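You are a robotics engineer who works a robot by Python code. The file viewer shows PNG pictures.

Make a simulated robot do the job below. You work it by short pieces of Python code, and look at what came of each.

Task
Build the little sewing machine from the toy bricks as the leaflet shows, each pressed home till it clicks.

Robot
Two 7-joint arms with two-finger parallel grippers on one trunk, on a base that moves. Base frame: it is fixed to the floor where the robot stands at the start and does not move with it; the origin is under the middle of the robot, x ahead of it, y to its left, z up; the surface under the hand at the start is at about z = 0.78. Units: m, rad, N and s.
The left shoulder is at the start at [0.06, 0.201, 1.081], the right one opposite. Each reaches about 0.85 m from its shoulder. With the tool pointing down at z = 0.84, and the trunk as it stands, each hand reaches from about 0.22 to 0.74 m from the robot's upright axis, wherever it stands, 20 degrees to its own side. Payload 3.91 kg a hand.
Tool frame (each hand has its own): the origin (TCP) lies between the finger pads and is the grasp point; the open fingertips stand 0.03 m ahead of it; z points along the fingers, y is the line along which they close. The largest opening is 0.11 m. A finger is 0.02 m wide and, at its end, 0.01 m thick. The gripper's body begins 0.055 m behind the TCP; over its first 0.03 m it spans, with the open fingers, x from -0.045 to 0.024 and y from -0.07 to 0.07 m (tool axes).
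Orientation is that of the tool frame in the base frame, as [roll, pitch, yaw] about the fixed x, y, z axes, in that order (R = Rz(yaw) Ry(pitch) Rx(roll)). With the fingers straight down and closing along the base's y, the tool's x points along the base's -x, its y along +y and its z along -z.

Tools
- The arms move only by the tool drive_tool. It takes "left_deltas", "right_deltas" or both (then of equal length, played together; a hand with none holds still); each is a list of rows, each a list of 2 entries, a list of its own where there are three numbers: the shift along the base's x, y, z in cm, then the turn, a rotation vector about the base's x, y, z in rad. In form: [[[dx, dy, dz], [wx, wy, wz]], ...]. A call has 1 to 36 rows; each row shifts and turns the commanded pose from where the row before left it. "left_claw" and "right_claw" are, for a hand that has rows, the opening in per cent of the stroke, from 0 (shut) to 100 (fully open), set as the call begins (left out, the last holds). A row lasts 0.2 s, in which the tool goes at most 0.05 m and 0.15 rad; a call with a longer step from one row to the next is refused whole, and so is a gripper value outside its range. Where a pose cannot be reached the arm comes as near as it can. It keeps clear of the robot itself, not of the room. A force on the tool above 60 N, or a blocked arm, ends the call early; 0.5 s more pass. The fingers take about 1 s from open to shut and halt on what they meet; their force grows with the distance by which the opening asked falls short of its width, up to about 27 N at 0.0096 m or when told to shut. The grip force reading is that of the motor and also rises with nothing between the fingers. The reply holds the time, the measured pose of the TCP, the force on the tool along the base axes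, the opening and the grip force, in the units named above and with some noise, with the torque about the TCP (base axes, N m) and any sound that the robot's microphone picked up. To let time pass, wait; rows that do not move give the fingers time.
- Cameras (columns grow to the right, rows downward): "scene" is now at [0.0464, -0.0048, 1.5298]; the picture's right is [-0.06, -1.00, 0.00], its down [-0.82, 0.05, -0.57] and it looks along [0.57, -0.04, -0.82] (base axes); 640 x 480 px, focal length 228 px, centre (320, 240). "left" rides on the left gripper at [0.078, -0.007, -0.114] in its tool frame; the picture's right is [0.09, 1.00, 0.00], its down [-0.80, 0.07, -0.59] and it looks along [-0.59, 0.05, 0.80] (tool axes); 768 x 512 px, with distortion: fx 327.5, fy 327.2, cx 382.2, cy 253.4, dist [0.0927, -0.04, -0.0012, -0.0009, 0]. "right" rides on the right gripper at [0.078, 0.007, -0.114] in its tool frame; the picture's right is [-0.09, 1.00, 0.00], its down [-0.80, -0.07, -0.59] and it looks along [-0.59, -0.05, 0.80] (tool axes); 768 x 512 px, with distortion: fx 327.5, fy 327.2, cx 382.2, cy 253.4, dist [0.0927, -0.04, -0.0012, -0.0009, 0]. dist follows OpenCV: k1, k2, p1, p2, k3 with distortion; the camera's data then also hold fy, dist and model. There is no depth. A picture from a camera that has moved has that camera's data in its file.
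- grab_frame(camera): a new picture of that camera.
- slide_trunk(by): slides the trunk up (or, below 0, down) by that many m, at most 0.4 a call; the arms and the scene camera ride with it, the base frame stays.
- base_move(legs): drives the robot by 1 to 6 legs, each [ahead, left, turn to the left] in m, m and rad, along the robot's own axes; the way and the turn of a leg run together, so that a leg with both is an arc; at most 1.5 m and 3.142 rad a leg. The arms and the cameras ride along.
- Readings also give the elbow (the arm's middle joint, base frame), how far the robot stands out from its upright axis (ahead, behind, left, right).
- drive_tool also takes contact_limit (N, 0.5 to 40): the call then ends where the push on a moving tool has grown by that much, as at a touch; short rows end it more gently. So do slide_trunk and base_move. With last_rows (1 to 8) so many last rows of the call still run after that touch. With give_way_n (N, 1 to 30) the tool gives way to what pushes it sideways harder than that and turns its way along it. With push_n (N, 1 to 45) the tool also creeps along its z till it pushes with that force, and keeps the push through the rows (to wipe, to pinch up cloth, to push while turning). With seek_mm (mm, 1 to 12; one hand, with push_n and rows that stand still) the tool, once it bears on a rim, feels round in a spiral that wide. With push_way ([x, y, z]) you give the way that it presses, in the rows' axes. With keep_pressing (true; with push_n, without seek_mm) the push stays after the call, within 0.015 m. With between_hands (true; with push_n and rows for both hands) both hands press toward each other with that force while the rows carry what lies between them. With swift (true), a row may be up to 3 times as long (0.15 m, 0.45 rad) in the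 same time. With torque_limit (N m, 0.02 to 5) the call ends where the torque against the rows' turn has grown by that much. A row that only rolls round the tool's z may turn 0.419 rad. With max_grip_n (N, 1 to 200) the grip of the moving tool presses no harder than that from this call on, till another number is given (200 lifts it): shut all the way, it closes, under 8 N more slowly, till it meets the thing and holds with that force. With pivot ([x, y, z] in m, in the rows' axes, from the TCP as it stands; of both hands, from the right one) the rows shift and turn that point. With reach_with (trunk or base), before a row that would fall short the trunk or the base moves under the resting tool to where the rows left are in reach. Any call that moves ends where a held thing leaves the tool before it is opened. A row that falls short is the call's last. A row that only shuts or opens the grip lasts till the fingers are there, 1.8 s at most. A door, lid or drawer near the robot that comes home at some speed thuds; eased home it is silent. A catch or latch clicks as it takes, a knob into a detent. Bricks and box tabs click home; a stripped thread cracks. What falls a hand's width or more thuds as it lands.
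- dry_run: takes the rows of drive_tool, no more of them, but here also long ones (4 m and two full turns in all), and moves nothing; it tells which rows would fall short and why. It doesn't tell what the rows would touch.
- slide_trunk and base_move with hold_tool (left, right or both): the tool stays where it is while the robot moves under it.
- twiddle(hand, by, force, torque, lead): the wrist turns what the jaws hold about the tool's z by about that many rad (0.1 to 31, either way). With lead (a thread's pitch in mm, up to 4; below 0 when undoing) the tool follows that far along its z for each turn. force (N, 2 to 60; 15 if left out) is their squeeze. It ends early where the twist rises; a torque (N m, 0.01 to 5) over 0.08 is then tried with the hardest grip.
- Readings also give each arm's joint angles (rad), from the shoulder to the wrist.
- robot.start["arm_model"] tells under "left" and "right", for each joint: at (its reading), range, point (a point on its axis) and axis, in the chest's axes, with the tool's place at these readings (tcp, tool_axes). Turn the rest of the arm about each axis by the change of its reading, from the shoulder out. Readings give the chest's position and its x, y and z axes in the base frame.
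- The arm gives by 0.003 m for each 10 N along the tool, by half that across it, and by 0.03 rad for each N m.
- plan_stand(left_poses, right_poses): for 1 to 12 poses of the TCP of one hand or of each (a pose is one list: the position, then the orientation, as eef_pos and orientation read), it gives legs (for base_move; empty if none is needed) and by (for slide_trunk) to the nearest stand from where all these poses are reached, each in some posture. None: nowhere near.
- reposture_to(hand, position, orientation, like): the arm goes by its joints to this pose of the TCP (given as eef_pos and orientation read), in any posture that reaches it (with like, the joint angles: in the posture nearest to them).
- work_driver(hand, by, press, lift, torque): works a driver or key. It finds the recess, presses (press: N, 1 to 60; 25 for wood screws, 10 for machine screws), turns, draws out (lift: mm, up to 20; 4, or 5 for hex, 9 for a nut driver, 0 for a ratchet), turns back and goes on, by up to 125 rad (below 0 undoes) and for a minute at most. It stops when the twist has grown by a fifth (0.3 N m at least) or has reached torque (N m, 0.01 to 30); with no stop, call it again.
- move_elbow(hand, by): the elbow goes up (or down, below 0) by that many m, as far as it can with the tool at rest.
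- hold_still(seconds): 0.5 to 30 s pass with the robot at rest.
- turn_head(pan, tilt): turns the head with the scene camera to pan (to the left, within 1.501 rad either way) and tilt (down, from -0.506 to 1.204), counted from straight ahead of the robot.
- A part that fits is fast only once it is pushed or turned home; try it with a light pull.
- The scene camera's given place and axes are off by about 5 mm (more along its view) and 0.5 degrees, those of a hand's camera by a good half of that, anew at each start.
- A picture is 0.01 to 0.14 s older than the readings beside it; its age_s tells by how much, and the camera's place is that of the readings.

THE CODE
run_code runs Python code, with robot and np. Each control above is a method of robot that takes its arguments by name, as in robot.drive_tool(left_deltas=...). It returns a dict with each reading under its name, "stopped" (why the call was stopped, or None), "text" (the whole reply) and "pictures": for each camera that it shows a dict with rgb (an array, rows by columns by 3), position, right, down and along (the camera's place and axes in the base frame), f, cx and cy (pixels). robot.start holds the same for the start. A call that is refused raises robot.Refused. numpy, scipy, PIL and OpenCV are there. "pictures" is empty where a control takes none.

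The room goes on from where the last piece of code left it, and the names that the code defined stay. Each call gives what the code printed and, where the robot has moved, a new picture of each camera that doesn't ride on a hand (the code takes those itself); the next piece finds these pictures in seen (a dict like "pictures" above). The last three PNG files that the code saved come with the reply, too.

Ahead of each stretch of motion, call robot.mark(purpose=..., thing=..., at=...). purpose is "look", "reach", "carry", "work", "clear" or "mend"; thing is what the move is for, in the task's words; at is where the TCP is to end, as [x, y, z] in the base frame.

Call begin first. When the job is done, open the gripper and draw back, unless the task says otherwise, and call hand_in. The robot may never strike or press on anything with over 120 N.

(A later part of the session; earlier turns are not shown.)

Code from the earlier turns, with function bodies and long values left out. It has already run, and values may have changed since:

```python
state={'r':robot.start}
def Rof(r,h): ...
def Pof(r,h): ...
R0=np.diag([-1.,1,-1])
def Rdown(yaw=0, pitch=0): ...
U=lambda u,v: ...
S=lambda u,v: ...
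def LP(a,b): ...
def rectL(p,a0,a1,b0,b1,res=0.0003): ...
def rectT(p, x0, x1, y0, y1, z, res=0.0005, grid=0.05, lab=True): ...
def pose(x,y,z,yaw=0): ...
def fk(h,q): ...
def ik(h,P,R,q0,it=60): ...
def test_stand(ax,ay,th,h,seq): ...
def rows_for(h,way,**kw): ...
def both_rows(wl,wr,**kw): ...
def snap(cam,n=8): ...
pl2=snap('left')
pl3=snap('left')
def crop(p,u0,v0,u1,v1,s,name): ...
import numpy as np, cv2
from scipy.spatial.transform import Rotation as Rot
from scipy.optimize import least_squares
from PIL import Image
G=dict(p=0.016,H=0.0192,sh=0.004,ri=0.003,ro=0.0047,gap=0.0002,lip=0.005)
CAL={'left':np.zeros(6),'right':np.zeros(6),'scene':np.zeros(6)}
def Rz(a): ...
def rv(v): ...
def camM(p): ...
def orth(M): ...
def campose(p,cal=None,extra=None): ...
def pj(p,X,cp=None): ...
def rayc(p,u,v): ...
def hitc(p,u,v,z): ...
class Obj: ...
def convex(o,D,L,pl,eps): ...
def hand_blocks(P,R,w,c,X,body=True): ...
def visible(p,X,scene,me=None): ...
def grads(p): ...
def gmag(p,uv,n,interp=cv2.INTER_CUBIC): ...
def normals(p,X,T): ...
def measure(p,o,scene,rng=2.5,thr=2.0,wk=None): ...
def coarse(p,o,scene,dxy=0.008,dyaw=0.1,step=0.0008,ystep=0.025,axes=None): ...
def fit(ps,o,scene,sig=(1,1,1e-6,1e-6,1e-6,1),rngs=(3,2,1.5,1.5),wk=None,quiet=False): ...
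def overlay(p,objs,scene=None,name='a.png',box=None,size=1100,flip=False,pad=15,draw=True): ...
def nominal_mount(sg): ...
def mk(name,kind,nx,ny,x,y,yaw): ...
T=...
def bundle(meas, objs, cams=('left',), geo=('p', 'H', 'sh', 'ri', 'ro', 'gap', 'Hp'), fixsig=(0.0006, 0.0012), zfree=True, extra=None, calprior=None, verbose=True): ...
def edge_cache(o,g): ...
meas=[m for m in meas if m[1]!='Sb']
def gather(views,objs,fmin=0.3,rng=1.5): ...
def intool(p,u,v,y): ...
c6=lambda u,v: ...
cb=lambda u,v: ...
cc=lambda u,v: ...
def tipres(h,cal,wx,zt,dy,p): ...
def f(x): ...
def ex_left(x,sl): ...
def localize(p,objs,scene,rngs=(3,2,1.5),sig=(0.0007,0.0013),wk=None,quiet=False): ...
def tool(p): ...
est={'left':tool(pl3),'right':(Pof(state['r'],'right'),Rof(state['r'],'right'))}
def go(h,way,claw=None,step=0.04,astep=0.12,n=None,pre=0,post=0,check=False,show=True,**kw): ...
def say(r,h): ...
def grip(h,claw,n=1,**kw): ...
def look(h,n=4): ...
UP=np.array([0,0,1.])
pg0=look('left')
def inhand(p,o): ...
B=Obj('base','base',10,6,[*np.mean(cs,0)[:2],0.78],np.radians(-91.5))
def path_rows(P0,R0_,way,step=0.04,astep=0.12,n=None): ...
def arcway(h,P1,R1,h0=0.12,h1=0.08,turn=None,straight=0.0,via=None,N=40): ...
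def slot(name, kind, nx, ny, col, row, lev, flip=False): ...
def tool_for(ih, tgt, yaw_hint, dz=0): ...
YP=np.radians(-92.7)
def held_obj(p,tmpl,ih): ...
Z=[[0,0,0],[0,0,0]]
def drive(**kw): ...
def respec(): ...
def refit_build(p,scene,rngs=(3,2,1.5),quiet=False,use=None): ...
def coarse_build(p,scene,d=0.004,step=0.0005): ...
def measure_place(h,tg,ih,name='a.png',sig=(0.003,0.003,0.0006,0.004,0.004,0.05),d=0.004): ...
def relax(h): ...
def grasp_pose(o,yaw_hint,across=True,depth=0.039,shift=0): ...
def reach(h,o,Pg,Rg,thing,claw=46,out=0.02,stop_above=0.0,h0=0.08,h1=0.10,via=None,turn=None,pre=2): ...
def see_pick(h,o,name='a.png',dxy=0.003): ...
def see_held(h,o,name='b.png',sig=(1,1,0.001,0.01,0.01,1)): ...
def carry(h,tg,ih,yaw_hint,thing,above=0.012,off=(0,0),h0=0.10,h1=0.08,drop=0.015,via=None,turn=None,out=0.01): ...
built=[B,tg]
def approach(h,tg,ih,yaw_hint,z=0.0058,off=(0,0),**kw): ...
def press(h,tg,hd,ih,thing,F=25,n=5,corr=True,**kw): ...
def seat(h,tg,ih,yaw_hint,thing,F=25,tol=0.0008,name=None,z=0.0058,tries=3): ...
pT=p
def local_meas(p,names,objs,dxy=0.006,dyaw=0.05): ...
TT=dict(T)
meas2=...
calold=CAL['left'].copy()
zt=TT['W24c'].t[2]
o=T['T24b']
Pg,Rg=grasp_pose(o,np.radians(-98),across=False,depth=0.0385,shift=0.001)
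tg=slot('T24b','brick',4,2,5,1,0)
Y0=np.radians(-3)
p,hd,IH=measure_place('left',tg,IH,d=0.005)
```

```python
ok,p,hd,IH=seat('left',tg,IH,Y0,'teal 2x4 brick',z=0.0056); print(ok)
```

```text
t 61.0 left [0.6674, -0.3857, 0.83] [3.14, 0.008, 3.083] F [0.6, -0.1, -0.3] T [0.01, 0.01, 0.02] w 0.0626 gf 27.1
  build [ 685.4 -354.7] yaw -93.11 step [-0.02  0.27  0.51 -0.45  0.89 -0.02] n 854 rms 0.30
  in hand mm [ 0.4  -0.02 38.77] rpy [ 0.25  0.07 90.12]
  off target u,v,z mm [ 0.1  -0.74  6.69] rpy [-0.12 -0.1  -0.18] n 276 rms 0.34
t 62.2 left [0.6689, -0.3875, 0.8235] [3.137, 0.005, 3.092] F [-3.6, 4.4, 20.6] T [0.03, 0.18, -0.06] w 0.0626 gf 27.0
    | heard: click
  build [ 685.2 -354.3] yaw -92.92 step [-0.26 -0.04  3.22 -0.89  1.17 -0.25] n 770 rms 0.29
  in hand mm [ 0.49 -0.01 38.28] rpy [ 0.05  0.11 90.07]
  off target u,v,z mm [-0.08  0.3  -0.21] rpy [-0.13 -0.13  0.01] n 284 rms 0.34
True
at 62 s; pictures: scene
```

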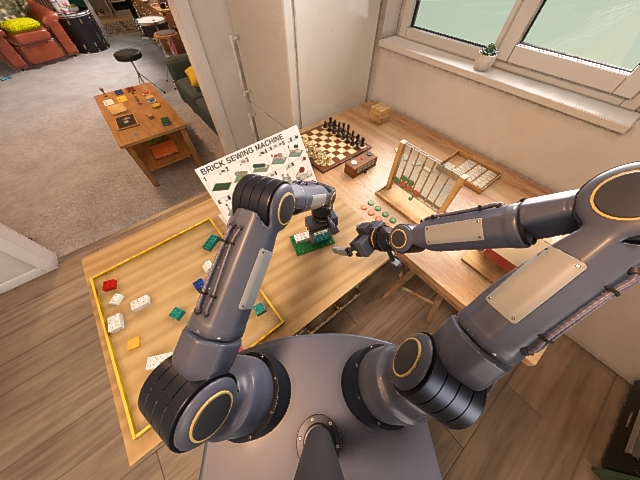

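```python
built.append(tg)
robot.mark(purpose='clear',thing='teal 2x4 brick',at=(est['left'][0]+UP*0.02).tolist())
relax('left')
o=T['T24a']; o.t[:2]+=[0.003,-0.001]; Pg,Rg=grasp_pose(o,np.radians(-44),depth=0.0468); print(Pg)
robot.mark(purpose='clear',thing='teal 2x4 brick',at=(est['left'][0]+UP*0.025).tolist())
P,R=est['left']; go('left',[(P+UP*0.025,R)],claw=66,pre=2,step=0.02)
reach('left',o,Pg,Rg,'teal 2x4 brick',claw=46,stop_above=0.025,h0=0.05,h1=0.05,via=[0.66,0.03,0.90],pre=0,out=0)
p,ih=see_pick('left',o,dxy=0.006)
overlay(p,list(T.values()),name='a.png',box=(0,0,768,330),size=1300);
```

```text
t 63.0 left [0.6686, -0.387, 0.8236] [3.139, 0.007, 3.092] F [-0.1, -0.6, 0.8] T [-0.07, 0.01, 0.04] w 0.0626 gf 26.6
[0.8306 0.0076 0.8313]
t 64.7 left [0.6688, -0.3867, 0.8494] [3.137, 0.007, 3.092] F [0.1, 0.8, 0.0] T [0.02, 0.02, 0.01] w 0.0725 gf 0.1
t 68.3 left [0.8308, 0.0079, 0.8545] [-3.139, 0.01, 2.373] F [-0.3, -0.5, 0.1] T [-0.01, 0.02, -0.01] w 0.0505 gf 0.0
T24a: t [829.77   7.63 784.54] rpy [ -0.     0.   -45.25] n 302 rms 0.47
  in hand mm [ 0.81 -0.18 69.62] rpy [ 0.14  0.43 -1.09]
at 68 s; pictures: scene, a.png
```

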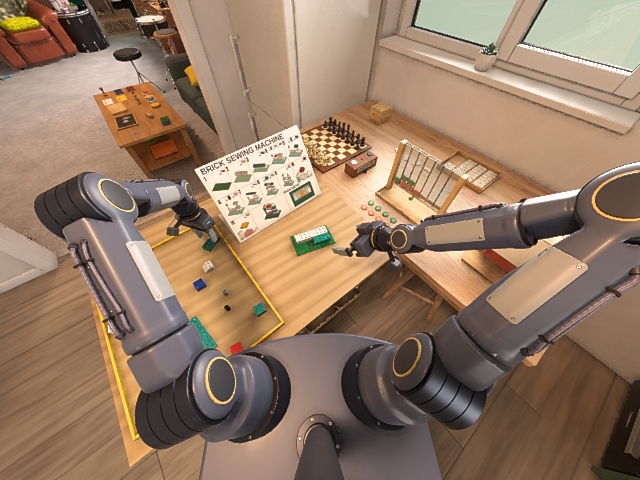

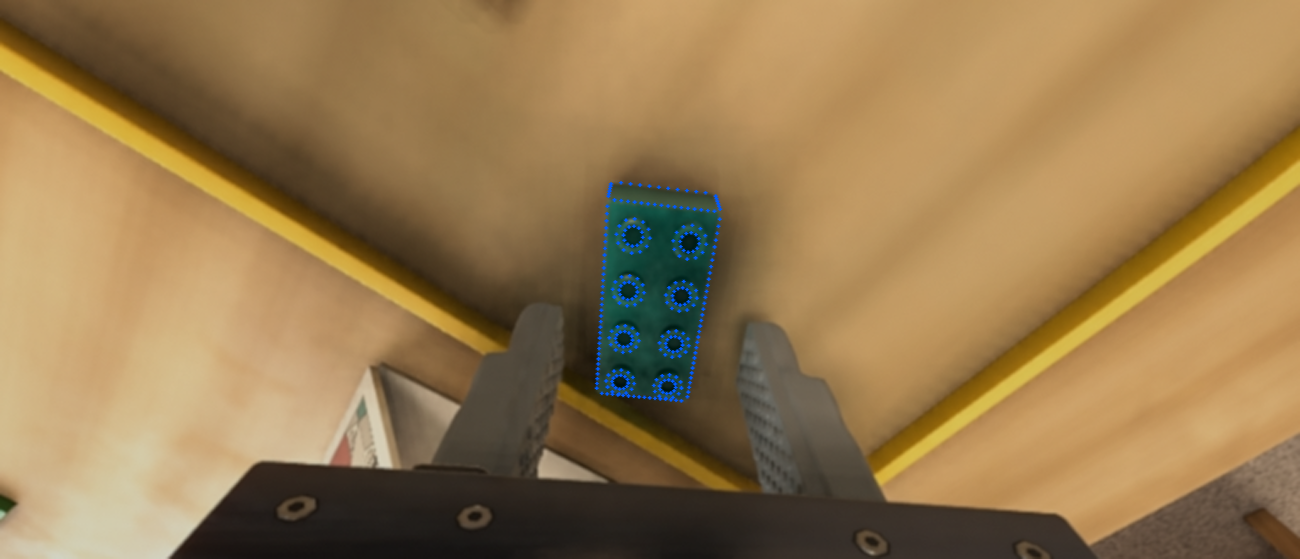

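```python
Pg,Rg=grasp_pose(o,np.radians(-44),depth=0.0466)
go('left',[(Pg,Rg)],step=0.015)
p=look('left'); c=o.copy(); fit(p,c,[c],sig=(1,1,1,0.01,0.01,1)); ih=inhand(p,c)
if 0.0445<ih[0][2]<0.048:
    grip('left',0); p,IH=see_held('left',o,name='b.png',sig=(1,1,1,0.03,0.03,1))
```

```text
t 69.1 left [0.8301, 0.0056, 0.8318] [3.14, -0.005, 2.356] F [-0.4, 0.2, -0.2] T [-0.03, -0.02, 0.01] w 0.0505 gf 0.0
T24a: t [829.18   6.6  784.82] rpy [ -0.35  -0.4  -45.22] n 305 rms 0.37
  in hand mm [-0.38  0.75 48.66] rpy [-0.45 -0.71 -0.12]
at 69 s; pictures: scene
```

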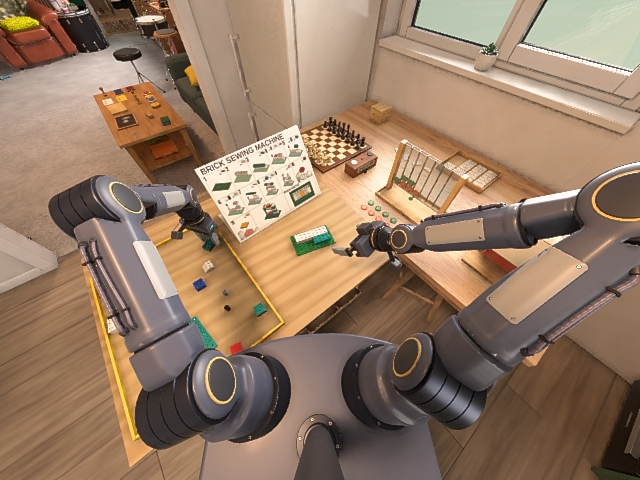

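```python
r=drive(left_deltas=[[[0,0,-0.15],[0,0,0]]]+[Z]*4,left_claw=0); say(r,'left')
p,IH=see_held('left',o,name='b.png',sig=(1,1,1,0.03,0.03,1))
```

```text
t 70.2 left [0.8304, 0.0069, 0.8304] [3.141, -0.007, 2.353] F [-0.3, -0.1, -0.3] T [0.0, -0.03, -0.02] w 0.0303 gf 27.5
T24a: t [831.36   6.95 782.27] rpy [ -0.11  -0.69 -45.51] n 265 rms 0.37
  in hand mm [-0.95  0.1  48.16] rpy [-0.11 -1.18 -0.37]
at 70 s; pictures: scene, b.png
```

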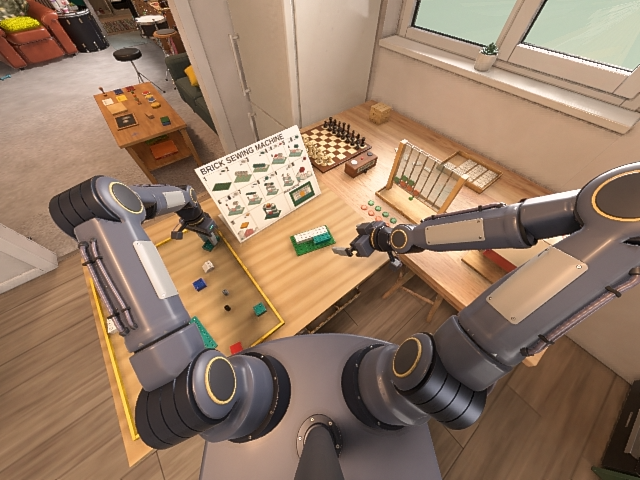

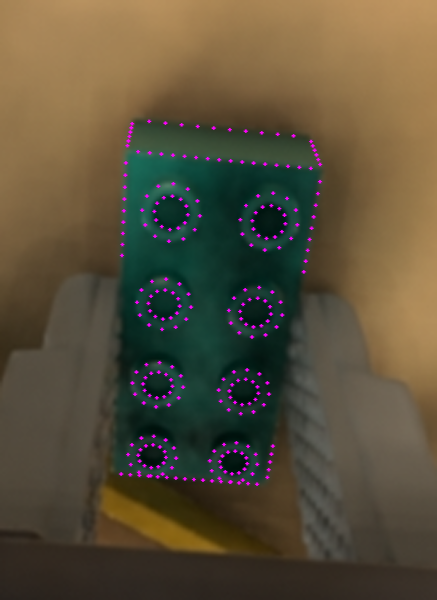

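```python
pH=p
GAM=0.5
def grads(p):
    if p.get('gam')!=GAM:
        a=np.asarray(p.get('img',p['rgb']),np.float32)+8
        im=a**GAM; im=cv2.GaussianBlur(im,(0,0),0.5)
        loc=cv2.GaussianBlur(a.mean(2),(0,0),6)[...,None]; nrm=8/(GAM*loc**(GAM-0.5))
        p['gx']=cv2.Scharr(im,cv2.CV_32F,1,0)/32*nrm; p['gy']=cv2.Scharr(im,cv2.CV_32F,0,1)/32*nrm; p['gam']=GAM
    return p['gx'],p['gy']
for GAM in (0.5,1.0,1.5,2.2):
    out=[]
    for pp,ob in ((pH,o),(pg0,TT['W24c']),(pg0,TT['B22']),(pg0,TT['W23a']),(pl3,TT['W24c']),(pl3,TT['B22']),(pl3,TT['W23a']),(pT,TT['T24b']),(pT,TT['W23a']),(pl2,TT['T22a']),(pl2,TT['W24c']),(pl2,TT['B22'])):
        c=ob.copy()
        if pp is pT and ob.name=='T24b': c.t=np.array([0.8153,0.2688,zt]); c.R=Rz(np.radians(-9.2))
        fit(pp,c,[c],sig=(1,1,1,1e-6,1e-6,1),quiet=True); out.append((c.t[2]*1000-784.5,c.rms))
    print(GAM,np.round([a[0] for a in out],2),np.round(np.mean([a[1] for a in out]),3))
```

```text
0.5 [-2.23  0.23 -1.14 -0.08  0.41 -1.74  0.08 -0.9  -0.   -4.85  3.23 -3.49] 0.284
1.0 [-2.2   0.13 -1.07 -0.2   0.26 -1.49 -0.07 -0.64 -0.08 -2.31  2.32 -2.21] 0.282
1.5 [-2.13  0.03 -1.   -0.31  0.12 -1.3  -0.24 -0.43 -0.17 -0.35  1.64 -1.48] 0.287
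2.2 [-1.9  -0.11 -0.85 -0.49 -0.11 -1.04 -0.49 -0.07 -0.35  2.01  1.03 -0.54] 0.31
at 70 s; pictures: none, as the robot has not moved
```

```python
def fit(ps,o,scene,sig=(1,1,1e-6,1e-6,1e-6,1),rngs=(3,2,1.5,1.5),wk=None,quiet=False,nui=0.0003):
    ps=ps if isinstance(ps,list) else [ps]; sig=np.r_[np.array(sig,float),[nui]*4]; t0,R0_=o.t.copy(),o.R.copy(); x=np.zeros(10)
    if o.kind=='round': sig[5]=1e-6
    L,_,K=o.edges(); cps=[campose(p) for p in ps]; D=[]
    for k in ('ri','ro','rr' if o.kind=='round' else 'gap'):
        g=dict(G); g[k]+=1e-4; D.append((o.edges(g)[0]-L)/1e-4)
    D.append(np.outer(K==1,[0,0,3.]))
    D=np.array(D); scl=np.minimum(sig,1e-2)
    for rng in rngs:
        ms=[measure(p,o,scene,rng,wk=wk) for p in ps]
        def res(x):
            R=rv(x[3:6])@R0_; out=[]; LL=L+np.tensordot(x[6:],D,1)
            for p,cp,(idx,m,n,w) in zip(ps,cps,ms):
                if len(idx): out.append(((pj(p,LL[idx]@R.T+t0+x[:3],cp)-m)*n).sum(1)*w)
            return np.concatenate(out)
        def full(y):
            x=y*scl; e=res(x); e=np.sign(e)*0.4*np.sqrt(np.log1p((e/0.4)**2)); return np.r_[e,x/sig]
        so=least_squares(full,x/scl); x=so.x*scl; o.t=t0+x[:3]; o.R=rv(x[3:6])@R0_
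    e=res(x); o.n=len(e); o.rms=np.sqrt(np.mean(e**2)); o.nui=x[6:]
    if not quiet: print(f'{o.name}: t {np.round(o.t*1000,2)} rpy {np.round(Rot.from_matrix(o.R).as_euler("xyz",degrees=True),2)} n {o.n} rms {o.rms:.2f}')
    return o
for GAM in (1.0,1.5,2.2):
    out=[]
    for pp,ob in ((pH,o),(pg0,TT['W24c']),(pg0,TT['B22']),(pg0,TT['W23a']),(pl3,TT['W24c']),(pl3,TT['B22']),(pl3,TT['W23a']),(pT,TT['T24b']),(pT,TT['W23a']),(pl2,TT['T22a']),(pl2,TT['W24c']),(pl2,TT['B22'])):
        c=ob.copy()
        if pp is pT and ob.name=='T24b': c.t=np.array([0.8153,0.2688,zt]); c.R=Rz(np.radians(-9.2))
        fit(pp,c,[c],sig=(1,1,1,1e-6,1e-6,1),quiet=True); out.append((c.t[2]*1000-784.5,c.rms))
    print(GAM,np.round([a[0] for a in out],2),np.round(np.mean([a[1] for a in out]),3))
GAM=1.3
c=o.copy(); fit(pH,c,[c],sig=(1,1,1,0.004,0.004,1)); inhand(pH,c); print(c.nui*1000, tool(pH)[0])
```

```text
1.0 [-1.81  0.02 -0.11 -0.02 -0.   -0.39 -0.12 -0.19  0.02 -1.67  2.14 -1.4 ] 0.212
1.5 [-1.79  0.01 -0.06 -0.06  0.01 -0.28 -0.12 -0.08 -0.05 -0.07  1.9  -0.83] 0.21
2.2 [-1.71 -0.   -0.03 -0.1  -0.   -0.17 -0.15  0.13 -0.12  1.81  1.57 -0.06] 0.204
T24a: t [831.1    7.12 782.79] rpy [ -0.1   -0.6  -45.48] n 268 rms 0.22
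  in hand mm [-0.65  0.03 47.65] rpy [-0.11 -1.09 -0.34]
[ 0.2023  0.0003  0.1974 -0.1401] [0.8309 0.0073 0.8304]
at 70 s; pictures: none, as the robot has not moved
```

```python
IH=inhand(pH,c); est['left']=tool(pH); del T['T24a']
tg=slot('T24a','brick',4,2,1,1,0)
carry('left',tg,IH,YP,'teal 2x4 brick',above=0.015,off=(-0.004,-0.004),h0=0.06,h1=0.06,via=[0.68,0.03,0.90],out=0.015)
p,hd,IH=measure_place('left',tg,IH,d=0.005,sig=(0.003,0.003,0.001,0.01,0.02,0.05))
```

```text
in hand mm [-0.65  0.03 47.65] rpy [-0.11 -1.09 -0.34]
t 73.3 left [0.6656, -0.3183, 0.8466] [-3.141, -0.009, 1.523] F [-0.6, 0.5, -0.7] T [-0.04, -0.03, 0.02] w 0.0303 gf 26.4
  build [ 684.5 -355.5] yaw -92.85 step [ 0.29 -0.19  1.34  0.49 -0.12 -0.8 ] n 542 rms 0.39
  in hand mm [-0.45  0.04 47.38] rpy [-0.34 -0.71 -0.17]
  off target u,v,z mm [-5.27 -4.84 15.24] rpy [-0.26 -0.14 -0.04] n 266 rms 0.21
at 73 s; pictures: scene, a.png
```

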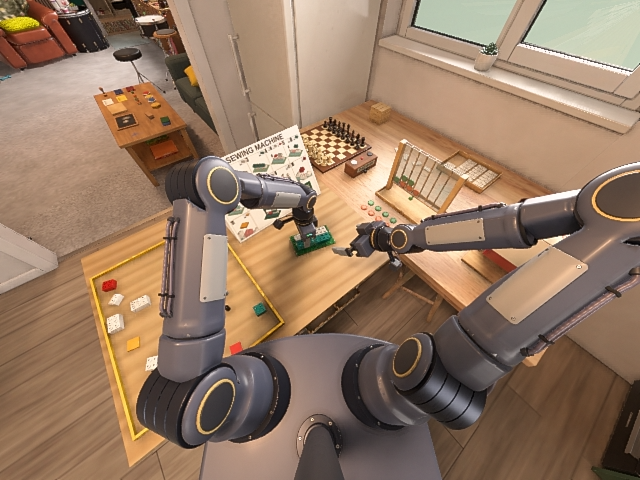

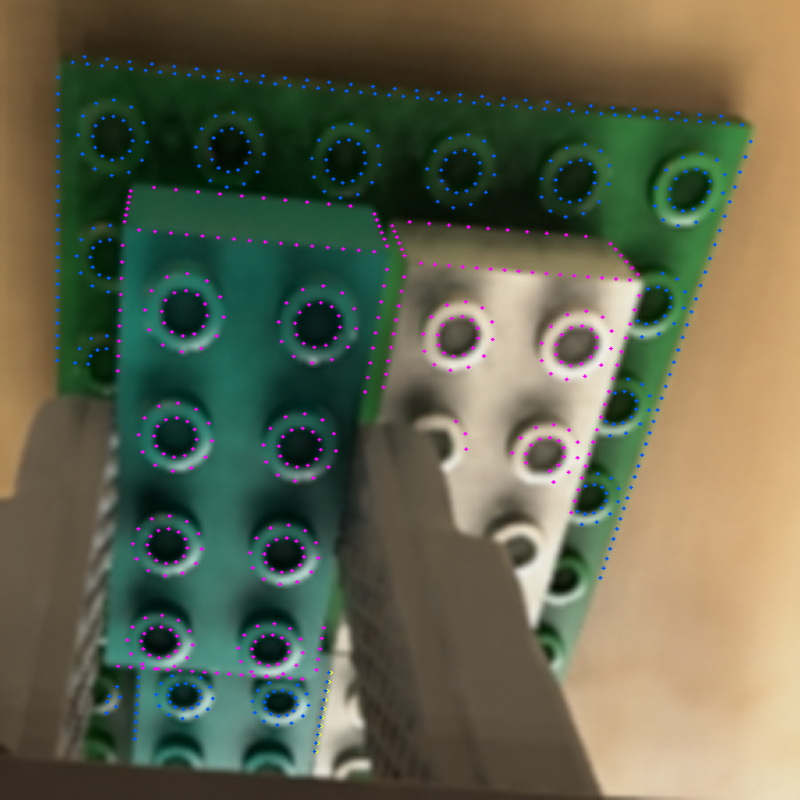

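```python
approach('left',tg,IH,YP,z=0.0088)
p,hd,IH=measure_place('left',tg,IH,d=0.002,sig=(0.003,0.003,0.001,0.01,0.02,0.05))
```

```text
t 74.2 left [0.6712, -0.3255, 0.8411] [3.14, -0.012, 1.525] F [0.1, 0.8, 1.0] T [-0.01, 0.01, 0.02] w 0.0303 gf 26.8
  build [ 686.1 -355.7] yaw -92.98 step [ 0.17 -0.24 -2.27 -0.02 -0.19 -0.72] n 564 rms 0.41
  in hand mm [-0.31  0.04 47.18] rpy [-0.34 -0.53 -0.21]
  off target u,v,z mm [ 0.47  0.21 10.05] rpy [-0.26  0.25  0.08] n 263 rms 0.23
at 74 s; pictures: scene, a.png
```

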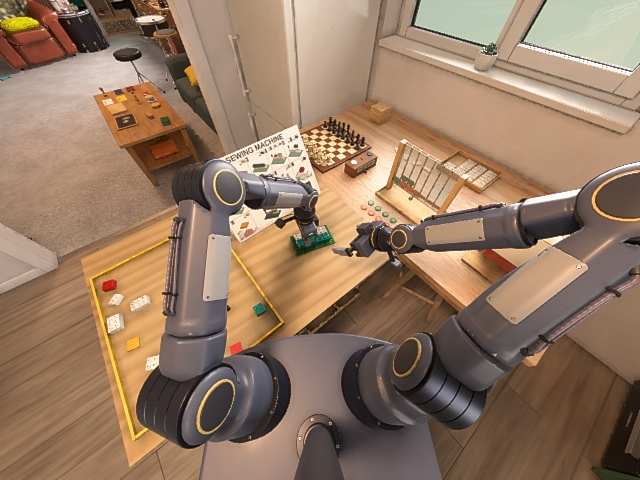

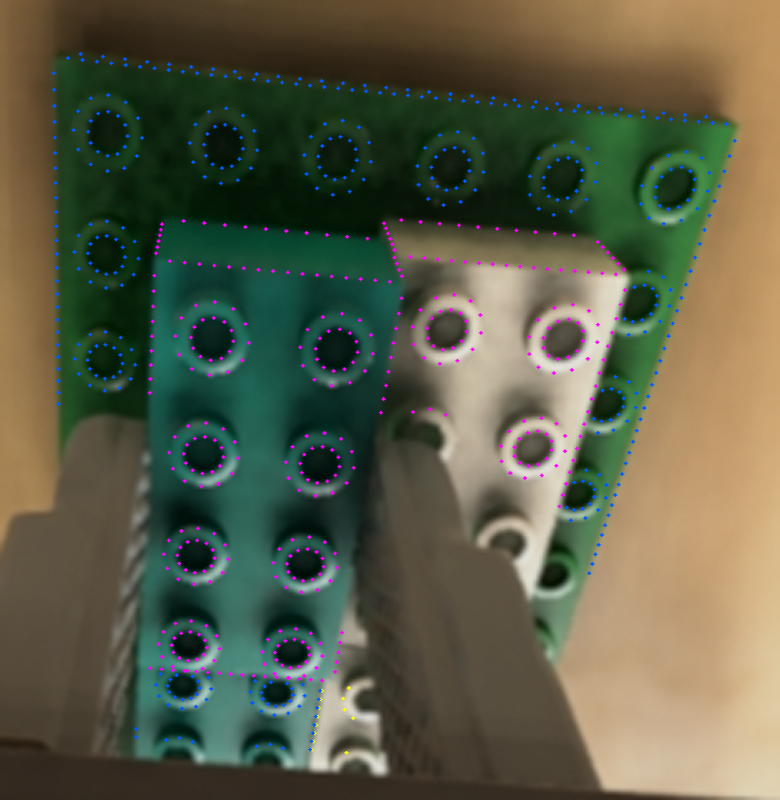

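```python
P,R=est['left']
go('left',[(P-UP*0.0017,R)],n=1,post=1)
P,R=est['left']
robot.mark(purpose='work',thing='teal 2x4 brick',at=(P+UP*0.008).tolist())
go('left',[(P+UP*0.009,R)],claw=32,pre=3,n=2)
def see_loose(h,tg,z0=0.003,name='a.png'):
    p=look(h); c=tg.copy(); c.t=c.t+UP*z0; s2=built+[c]; coarse_build(p,s2,0.002); refit_build(p,s2); n=slot(tg.name,*tg.spec); tg.t,tg.R=n.t,n.R
    c.t=tg.t+UP*z0; c.R=tg.R.copy(); coarse(p,c,s2,0.003,0.03,step=0.0005,ystep=0.015); fit(p,c,s2,sig=(1,1,1,0.05,0.05,1),quiet=True)
    d=B.R.T@(c.t-tg.t); e=Rot.from_matrix(tg.R.T@c.R).as_euler('xyz',degrees=True); c.off=d; c.ang=e
    print('  loose off u,v,z mm',np.round(d*1000,2),'rpy',np.round(e,2),'n',c.n,'rms %.2f'%c.rms); est[h]=tool(p)
    if name: overlay(p,[c]+built,s2,name=name,size=800)
    return p,c
p,c=see_loose('left',tg)
```

```text
t 74.8 left [0.6722, -0.3245, 0.841] [3.14, -0.012, 1.525] F [-0.5, -0.5, 1.2] T [0.04, -0.03, 0.05] w 0.0303 gf 27.0
t 76.8 left [0.6731, -0.3236, 0.8482] [3.139, -0.015, 1.525] F [-0.4, 0.5, 0.1] T [0.03, 0.03, 0.01] w 0.0354 gf 0.0
  build [ 684.8 -356.2] yaw -92.92 step [ 0.17 -0.51  0.97  0.72  0.01 -0.67] n 648 rms 0.39
  loose off u,v,z mm [ 0.01 -0.35  3.51] rpy [-1.34  0.04 -0.09] n 304 rms 0.19
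at 77 s; pictures: scene, a.png
```

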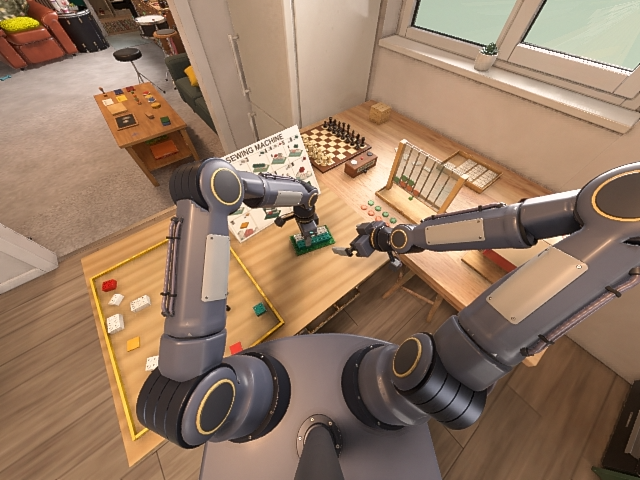

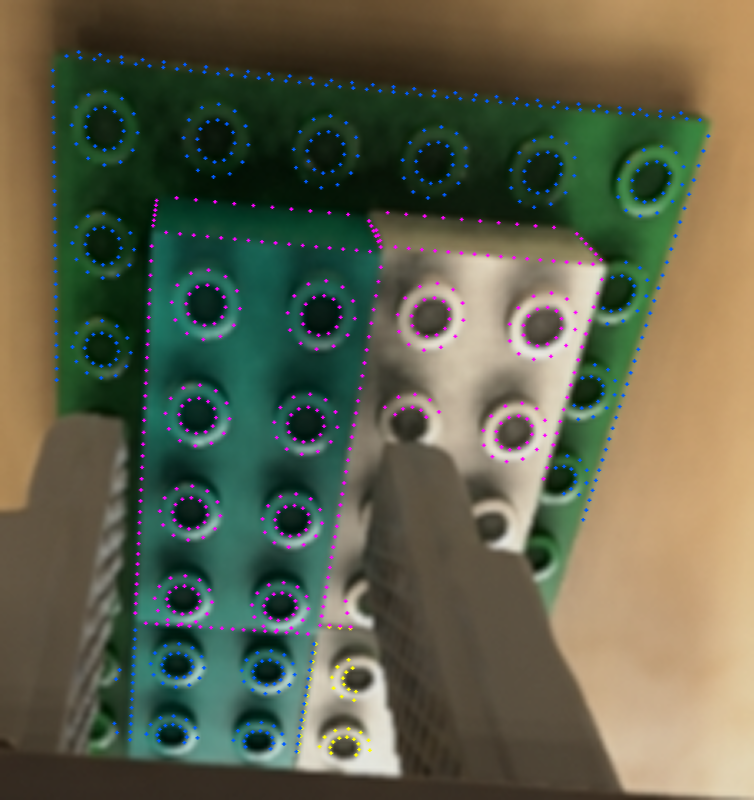

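```python
def press_top(h,c,thing,F=25,claw=5,top=None,R=None,n=5,pre=3,shift=(0,0)):
    P0,Ra=est[h]; R=Rdown(np.arctan2(-Ra[1,0],-Ra[0,0])) if R is None else R
    top=c.h()+(0 if c.kind=='tile' else G['sh']) if top is None else top
    P=c.t+UP*(top+0.0318+0.003)+B.R@np.array([*shift,0])
    robot.mark(purpose='work',thing=thing,at=(P-UP*(0.003+c.off[2])).tolist())
    go(h,[(P,R)],claw=claw,pre=pre,step=0.01)
    r=drive(**{f'{h}_deltas':[Z]*n},push_n=F); say(r,h); return 'click' in r['text']
ok=press_top('left',c,'teal 2x4 brick'); print(ok)
p,c=see_loose('left',tg,z0=0)
```

```text
t 78.5 left [0.6697, -0.3246, 0.8458] [3.136, -0.006, 1.526] F [-0.6, -0.5, -1.3] T [-0.01, 0.01, -0.03] w 0.005 gf 0.0
t 79.7 left [0.6705, -0.3248, 0.8387] [3.139, -0.004, 1.526] F [-2.2, 3.9, 23.9] T [0.16, 0.21, -0.03] w 0.0054 gf 1.1
    | heard: click
True
  build [ 684.9 -356.9] yaw -93.06 step [ 0.07  0.29 -2.46 -0.45  0.07 -0.76] n 631 rms 0.36
  loose off u,v,z mm [-0.21 -0.04  2.54] rpy [ 0.24 -0.6  -0.12] n 112 rms 0.27
at 80 s; pictures: scene, a.png
```

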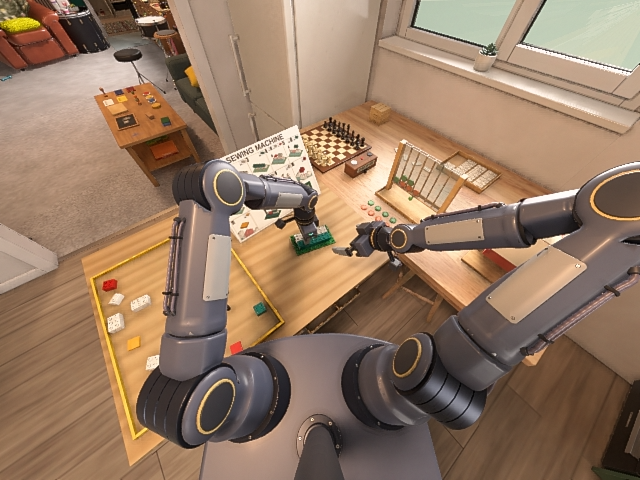

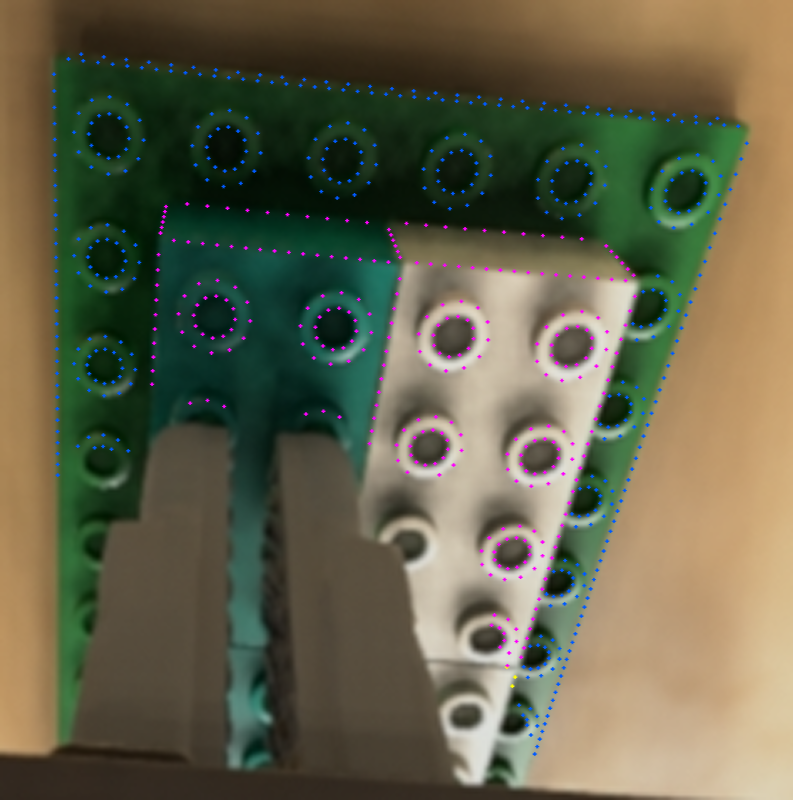

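```python
built.append(tg)
def unload_est(h):
    F=np.array(state['r'][f'{h}_contact_force']); P,R=est[h]; est[h]=(P-F*np.array([0.00005,0.00005,0.0003]),R)
def lift_off(h,thing,dz=0.012):
    unload_est(h); P,R=est[h]; Fz=state['r'][f'{h}_contact_force'][2]
    robot.mark(purpose='clear',thing=thing,at=(P+UP*(dz+Fz*0.0003)).tolist())
    go(h,[(P+UP*(dz+Fz*0.0003),R)],step=0.02,n=2)
lift_off('left','teal 2x4 brick')
pr4=look('right')
o=T['W23a']; Pg,Rg=grasp_pose(o,np.radians(-90)); print(Pg)
reach('left',o,Pg,Rg,'white 2x3 brick',claw=46,stop_above=0.025,h0=0.06,h1=0.07,pre=0,out=0)
p,ih=see_pick('left',o,dxy=0.004)
overlay(p,list(T.values()),name='a.png',box=(0,0,768,330),size=1300);
pr4=look('right'); Image.fromarray(pr4['rgb'][40:160,280:500][::-1,::-1]).resize((1100,600),Image.BICUBIC).save('b.png')
```

```text
t 81.0 left [0.6707, -0.3254, 0.8481] [3.137, -0.005, 1.525] F [-0.9, 0.1, -0.3] T [-0.02, -0.01, 0.0] w 0.0047 gf 0.1
[0.6843 0.2579 0.8235]
t 85.1 left [0.6864, 0.258, 0.8469] [3.136, 0.005, 1.707] F [0.0, 1.0, 0.3] T [0.02, -0.06, -0.02] w 0.0503 gf 0.1
W23a: t [684.65 257.13 784.54] rpy [ 0.   -0.   97.79] n 241 rms 0.17
  in hand mm [-1.15 -1.93 62.13] rpy [   0.12   -0.19 -179.98]
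at 85 s; pictures: scene, a.png, b.png
```

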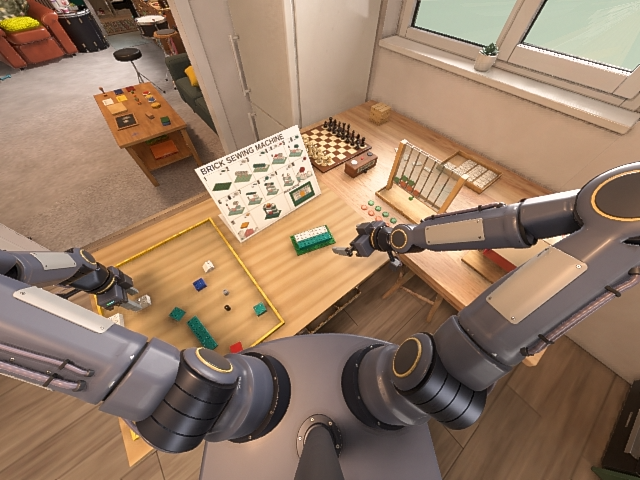

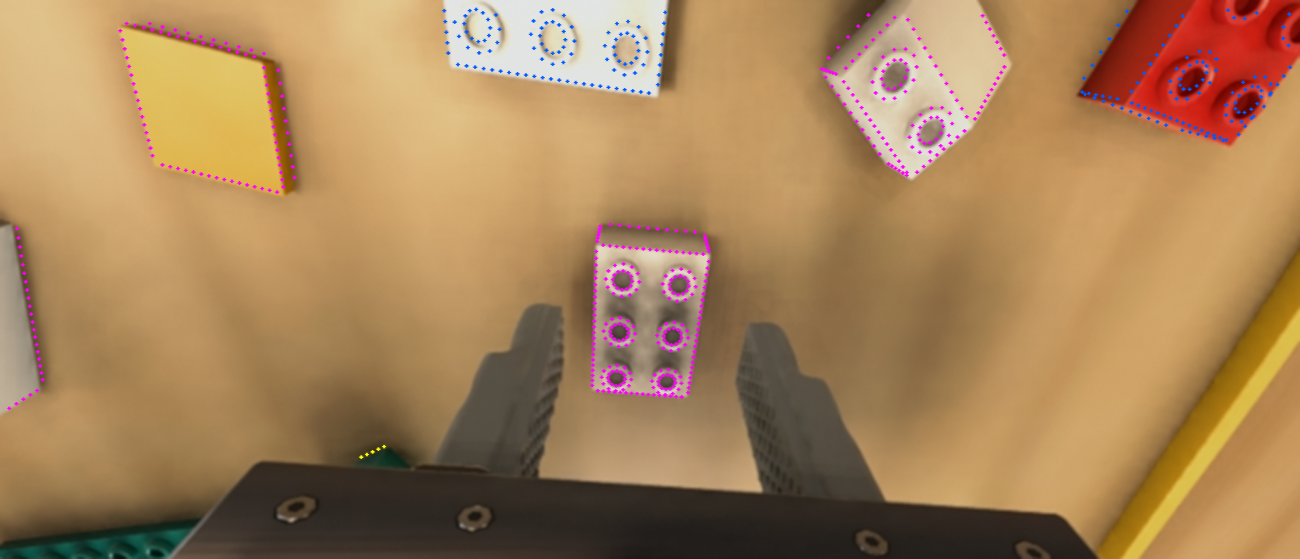

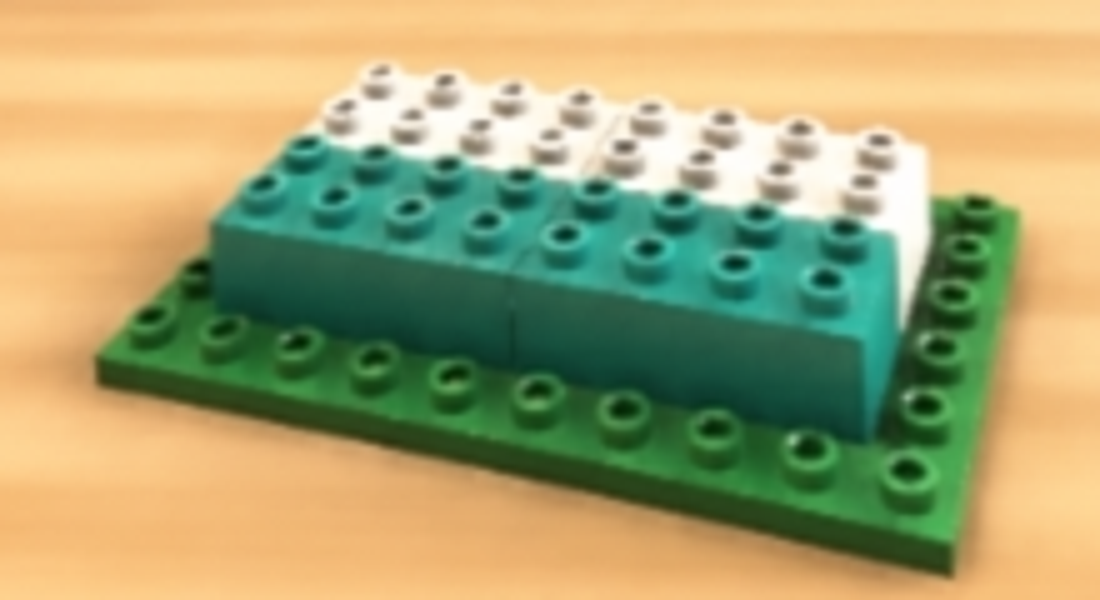

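```python
pW=p
def take(h,o,yaw_hint,across=True,depth=0.0388,shift=0,name=None,**kw):
    Pg,Rg=grasp_pose(o,yaw_hint,across,depth,shift); go(h,[(Pg,Rg)],step=0.018)
    grip(h,0,**kw); p,ih=see_held(h,o,name=name); return p,ih
p,IH=take('left',o,np.radians(-90)); del T['W23a']
H=G['H']; tg=slot('W23a','brick',3,2,6,2,H)
carry('left',tg,IH,YP,'white 2x3 brick',above=0.011,h0=0.09,h1=0.06,drop=0.01)
p,hd,IH=measure_place('left',tg,IH,d=0.004)
```

```text
t 85.9 left [0.6837, 0.2549, 0.8228] [3.136, 0.005, 1.705] F [-0.1, -0.3, -0.4] T [-0.01, 0.02, 0.0] w 0.0503 gf 0.0
t 87.4 left [0.6837, 0.2547, 0.8228] [3.141, 0.007, 1.705] F [-0.8, 0.6, 0.3] T [0.02, 0.0, -0.02] w 0.0307 gf 27.4
W23a: t [683.44 257.72 784.41] rpy [ 0.03  0.01 97.26] n 133 rms 0.45
  in hand mm [-0.5  -0.25 36.95] rpy [  0.06  -0.11 179.61]
t 92.0 left [0.685, -0.3979, 0.8517] [3.137, -0.001, 1.525] F [-0.4, -0.1, -0.3] T [0.02, -0.02, 0.02] w 0.0307 gf 26.6
  build [ 684.9 -356.3] yaw -93.10 step [ 0.04  0.12 -0.75 -0.68  0.17 -0.85] n 830 rms 0.47
  in hand mm [-0.57 -0.3  36.95] rpy [  0.06  -0.11 179.44]
  off target u,v,z mm [ 0.99  0.62 11.56] rpy [-0.06 -0.2   0.06] n 122 rms 0.38
at 92 s; pictures: scene, a.png
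```

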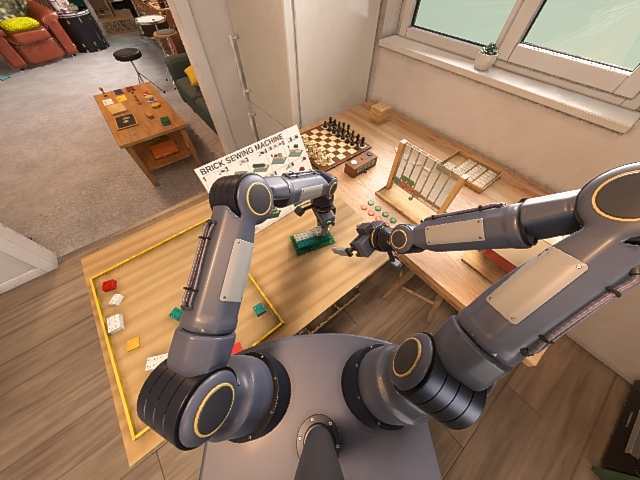

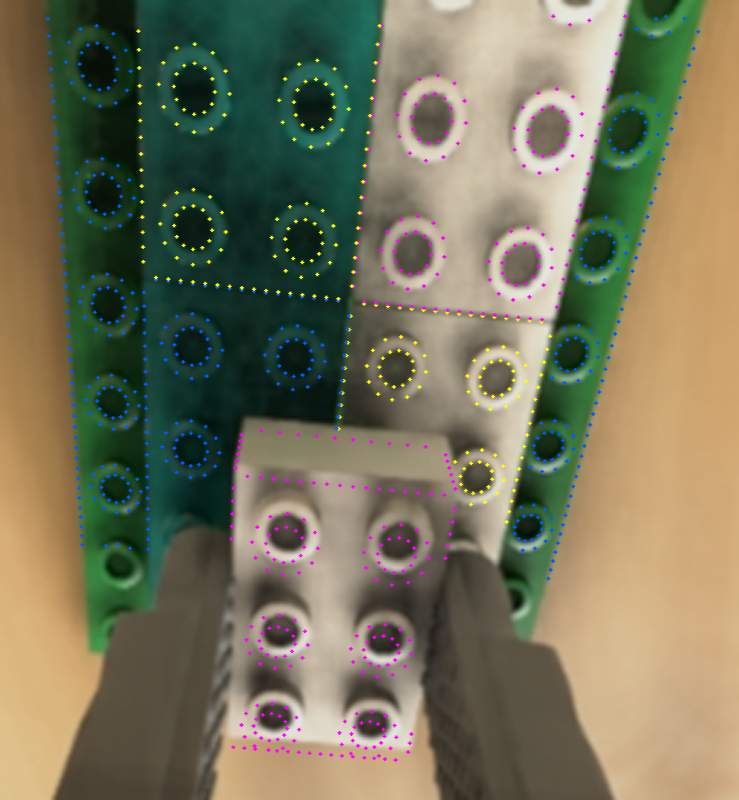

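```python
def coarse_held(p,o,scene,d=0.004):
    P,R=tool(p); coarse(p,o,scene,d,0,step=0.0004,axes=np.stack([R[:,0],R[:,1]],1))
def see_held(h,o,name='b.png',sig=(1,1,0.002,0.01,0.01,1)):
    p=look(h); sc=list(T.values()); P,R=tool(p); t=R.T@(o.t-P); t[1]=0; o.t=P+R@t
    if o.kind!='round':
        k=np.round((o.yaw-np.arctan2(-R[1,0],-R[0,0]))/(np.pi/2)); o.R=R@R0.T@Rz(k*np.pi/2)
    coarse_held(p,o,sc); fit(p,o,sc,sig=sig); ih=inhand(p,o); est[h]=tool(p)
    if name: overlay(p,[o],sc,name=name,size=500,pad=45)
    return p,ih
def measure_place(h,tg,ih,name='a.png',sig=(0.003,0.003,0.0008,0.004,0.004,0.05),d=0.004,dh=0.002):
    p=look(h); hd=held_obj(p,tg,ih); s2=built+[hd]
    if d: coarse_build(p,s2,d)
    refit_build(p,s2); n=slot(tg.name,*tg.spec); tg.t,tg.R=n.t,n.R
    hd=held_obj(p,tg,ih); s2=built+[hd]
    if dh: coarse_held(p,hd,s2,dh)
    fit(p,hd,s2,sig=sig,quiet=True); ih2=inhand(p,hd)
    d=B.R.T@(hd.t-tg.t); e=Rot.from_matrix(tg.R.T@hd.R).as_euler('xyz',degrees=True); e[2]=(e[2]+45)%90-45
    print('  off target u,v,z mm',np.round(d*1000,2),'rpy',np.round(e,2),'n',hd.n,'rms %.2f'%hd.rms); hd.off=d; hd.ang=e
    if name: overlay(p,[hd]+built,s2,name=name,size=800)
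    est[h]=tool(p); return p,hd,ih2
p,hd,IH=measure_place('left',tg,IH,d=0.002,dh=0.004,sig=(1,1,0.003,0.004,0.004,0.05))
```

```text
build [ 684.9 -356.3] yaw -93.10 step [-0.    0.    0.1  -0.68  0.18 -0.84] n 833 rms 0.48
  in hand mm [ 0.91  0.12 38.01] rpy [   0.06   -0.18 -179.88]
  off target u,v,z mm [-0.5   1.02 10.49] rpy [-0.07 -0.26  0.73] n 207 rms 0.19
at 92 s; pictures: a.png
```

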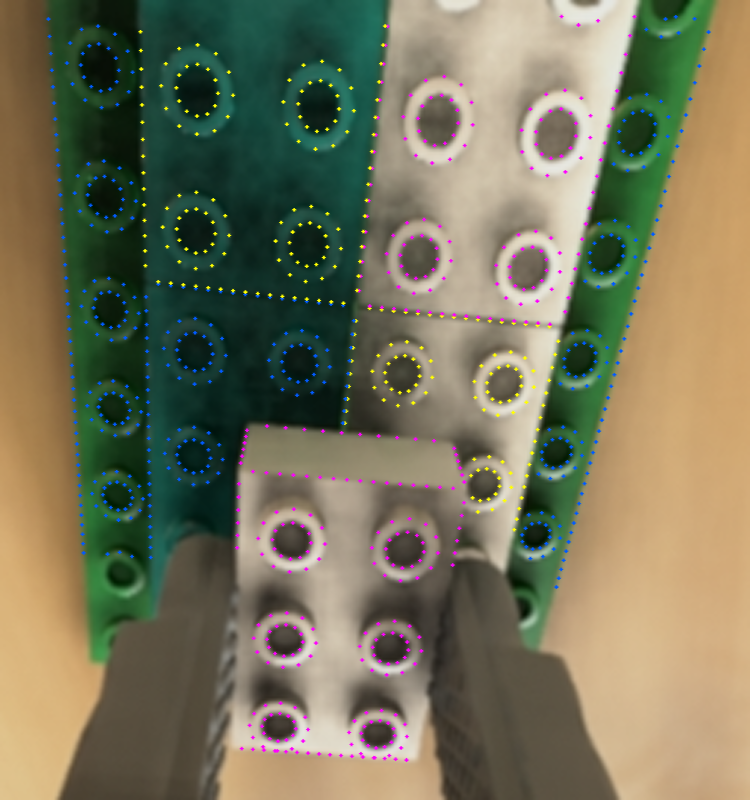

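```python
ok,p,hd,IH=seat('left',tg,IH,YP,'white 2x3 brick',z=0.0056); print(ok)
```

```text
t 92.6 left [0.6842, -0.3981, 0.8462] [-3.14, 0.005, 1.515] F [-0.8, -0.2, -0.2] T [0.0, -0.01, 0.0] w 0.0307 gf 27.1
  build [ 685.6 -356.7] yaw -93.08 step [ 0.2   0.1   0.29  0.89 -0.06 -1.14] n 817 rms 0.48
  in hand mm [ 0.93  0.12 38.01] rpy [   0.05   -0.22 -179.89]
  off target u,v,z mm [ 0.05 -0.18  5.19] rpy [ 0.14  0.02 -0.05] n 207 rms 0.17
t 93.8 left [0.683, -0.3983, 0.842] [3.141, 0.005, 1.515] F [-4.3, 5.6, 25.0] T [0.15, 0.13, 0.0] w 0.0307 gf 26.9
    | heard: click
  build [ 685.  -357.8] yaw -93.19 step [ 0.37 -0.07 -1.92  0.54  0.03 -1.11] n 813 rms 0.50
  in hand mm [ 0.89  0.09 38.01] rpy [   0.05   -0.26 -179.89]
  off target u,v,z mm [ 0.39  0.05 -0.12] rpy [0.05 0.08 0.08] n 209 rms 0.17
True
at 94 s; pictures: scene
```

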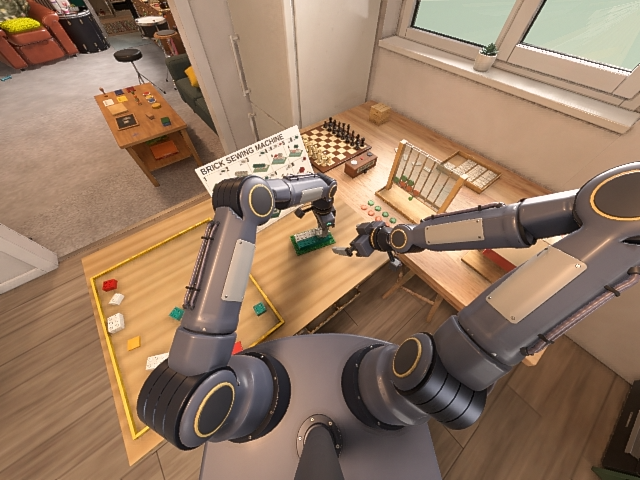

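```python
built.append(tg)
def test_stand(ax,ay,th,h,seq):
    r=state['r']; P=Pof(r,h); R=Rof(r,h); rows=[]; bx,by,bt=r['robot x, y, heading']
    for (x,y,z,yaw) in seq:
        P1=Rz(bt-th)@(np.array([x-ax,y-ay,z]))+[bx,by,0]; R1=Rdown(np.radians(yaw)-th+bt)
        rows.append([((P1-P)*100).tolist(),Rot.from_matrix(R1@R.T).as_rotvec().tolist()]); P,R=P1,R1
    return robot.dry_run(**{f'{h}_deltas':rows})['text'][:150]
up=(0.685,-0.34,0.90,-93)
for st in [(0.10,-0.20,-22),(0.08,-0.17,-22),(0.06,-0.15,-22),(0.17,-0.137,0)]:
    print(st)
    s=(st[0],st[1],np.radians(st[2]))
    for nm,seq in [('tile0',[up,(0.55,-0.12,0.92,-45),(0.416,0.011,0.87,2),(0.416,0.011,0.817,2),(0.416,0.011,0.87,2),(0.55,-0.12,0.92,-45),up,(0.685,-0.34,0.84,-93)]),
                   ('tile180',[up,(0.55,-0.12,0.92,-135),(0.416,0.011,0.87,-178),(0.416,0.011,0.817,-178),(0.416,0.011,0.87,-178),(0.55,-0.12,0.92,-135),up,(0.685,-0.34,0.84,-93)]),
                   ('Gb',[up,(0.55,-0.05,0.92,-93),(0.407,0.115,0.87,-93),(0.407,0.115,0.823,-93)]),
                   ('T23',[up,(0.55,-0.0,0.92,-93),(0.405,0.217,0.87,-104),(0.405,0.217,0.823,-104),(0.405,0.217,0.87,-104),(0.55,-0.0,0.92,-93),(0.683,-0.398,0.92,-93),(0.683,-0.398,0.86,-93)])]:
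        print('   ',nm,test_stand(*s,'left',seq))
```

```text
(0.1, -0.2, -22)
    tile0 every row is in reach
    tile180 every row is in reach
    Gb every row is in reach
    T23 every row is in reach
(0.08, -0.17, -22)
    tile0 every row is in reach
    tile180 every row is in reach
    Gb every row is in reach
    T23 every row is in reach
(0.06, -0.15, -22)
    tile0 every row is in reach
    tile180 every row is in reach
    Gb every row is in reach
    T23 every row is in reach
(0.17, -0.137, 0)
    tile0 left hand would fall short: row 4, 8 (row 4: the arm would meet the robot's body; short by 0.007 m and 0.0 rad; the last pose is in reach with the tru
    tile180 left hand would fall short: row 8 (row 8: the arm would meet the other arm; short by 0.01 m and 0.0 rad; the last pose is in reach with the trunk move
    Gb left hand would fall short: row 3, 4 (row 3: the arm would meet the robot's body; short by 0.004 m and 0.0 rad; the last pose is in reach with the tru
    T23 left hand would fall short: row 8 (row 8: the arm would meet the other arm; short by 0.023 m and 0.0 rad; the last pose is in reach with the trunk mov
at 94 s; pictures: scene
```

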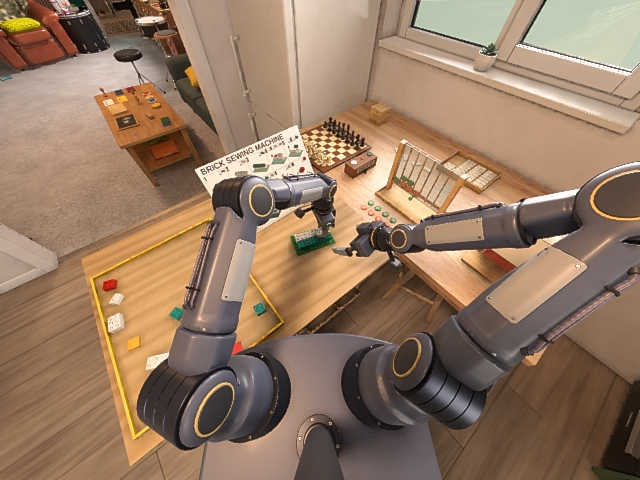

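```python
robot.mark(purpose='clear',thing='white 2x3 brick',at=(est['left'][0]+UP*0.02).tolist())
relax('left')
o=T['Rt']; print(o.t,np.degrees(o.yaw)); bx,by,bt=state['r']['robot x, y, heading']; dB=np.array([0.10-bx,-0.19-by,0])
Ph=o.t+UP*0.07-dB; Rh=Rdown(o.yaw)
robot.mark(purpose='reach',thing='red tile',at=(o.t+UP*0.034).tolist())
go('left',arcway('left',Ph,Rh,0.07,0.05,straight=0.02),claw=40,pre=2,check=True,step=0.045,astep=0.14)
leg=Rz(-bt)@dB
r=robot.base_move(legs=[[float(leg[0]),float(leg[1]),0]],hold_tool='right'); state['r']=r; say(r,'left'); print(r['robot x, y, heading'],r['right_eef_pos'])
p,ih=see_pick('left',o,dxy=0.006)
overlay(p,list(T.values()),name='a.png',box=(0,0,768,330),size=1536);
```

```text
t 94.4 left [0.6835, -0.3986, 0.8421] [-3.14, 0.005, 1.515] F [-0.9, -0.3, 1.3] T [-0.04, 0.0, 0.02] w 0.0307 gf 26.8
[0.4188 0.0104 0.7845] 1.7763130248522874
t 99.4 left [0.491, 0.0638, 0.8542] [3.14, -0.004, -3.11] F [0.7, -0.1, 0.9] T [-0.02, 0.03, -0.02] w 0.0447 gf 0.1
t 101.9 left [0.4206, 0.0109, 0.8538] [3.14, -0.004, -3.11] F [-0.7, 0.5, -0.8] T [0.0, 0.0, 0.06] w 0.0447 gf 0.1
[0.0965, -0.1912, -0.382] [0.5304, -0.4247, 0.9529]
Rt: t [418.64  10.76 784.54] rpy [0.   0.   2.34] n 72 rms 0.26
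  in hand mm [ 0.74 -0.65 69.28] rpy [-0.1  -0.21  0.6 ]
at 102 s; pictures: scene, a.png
```

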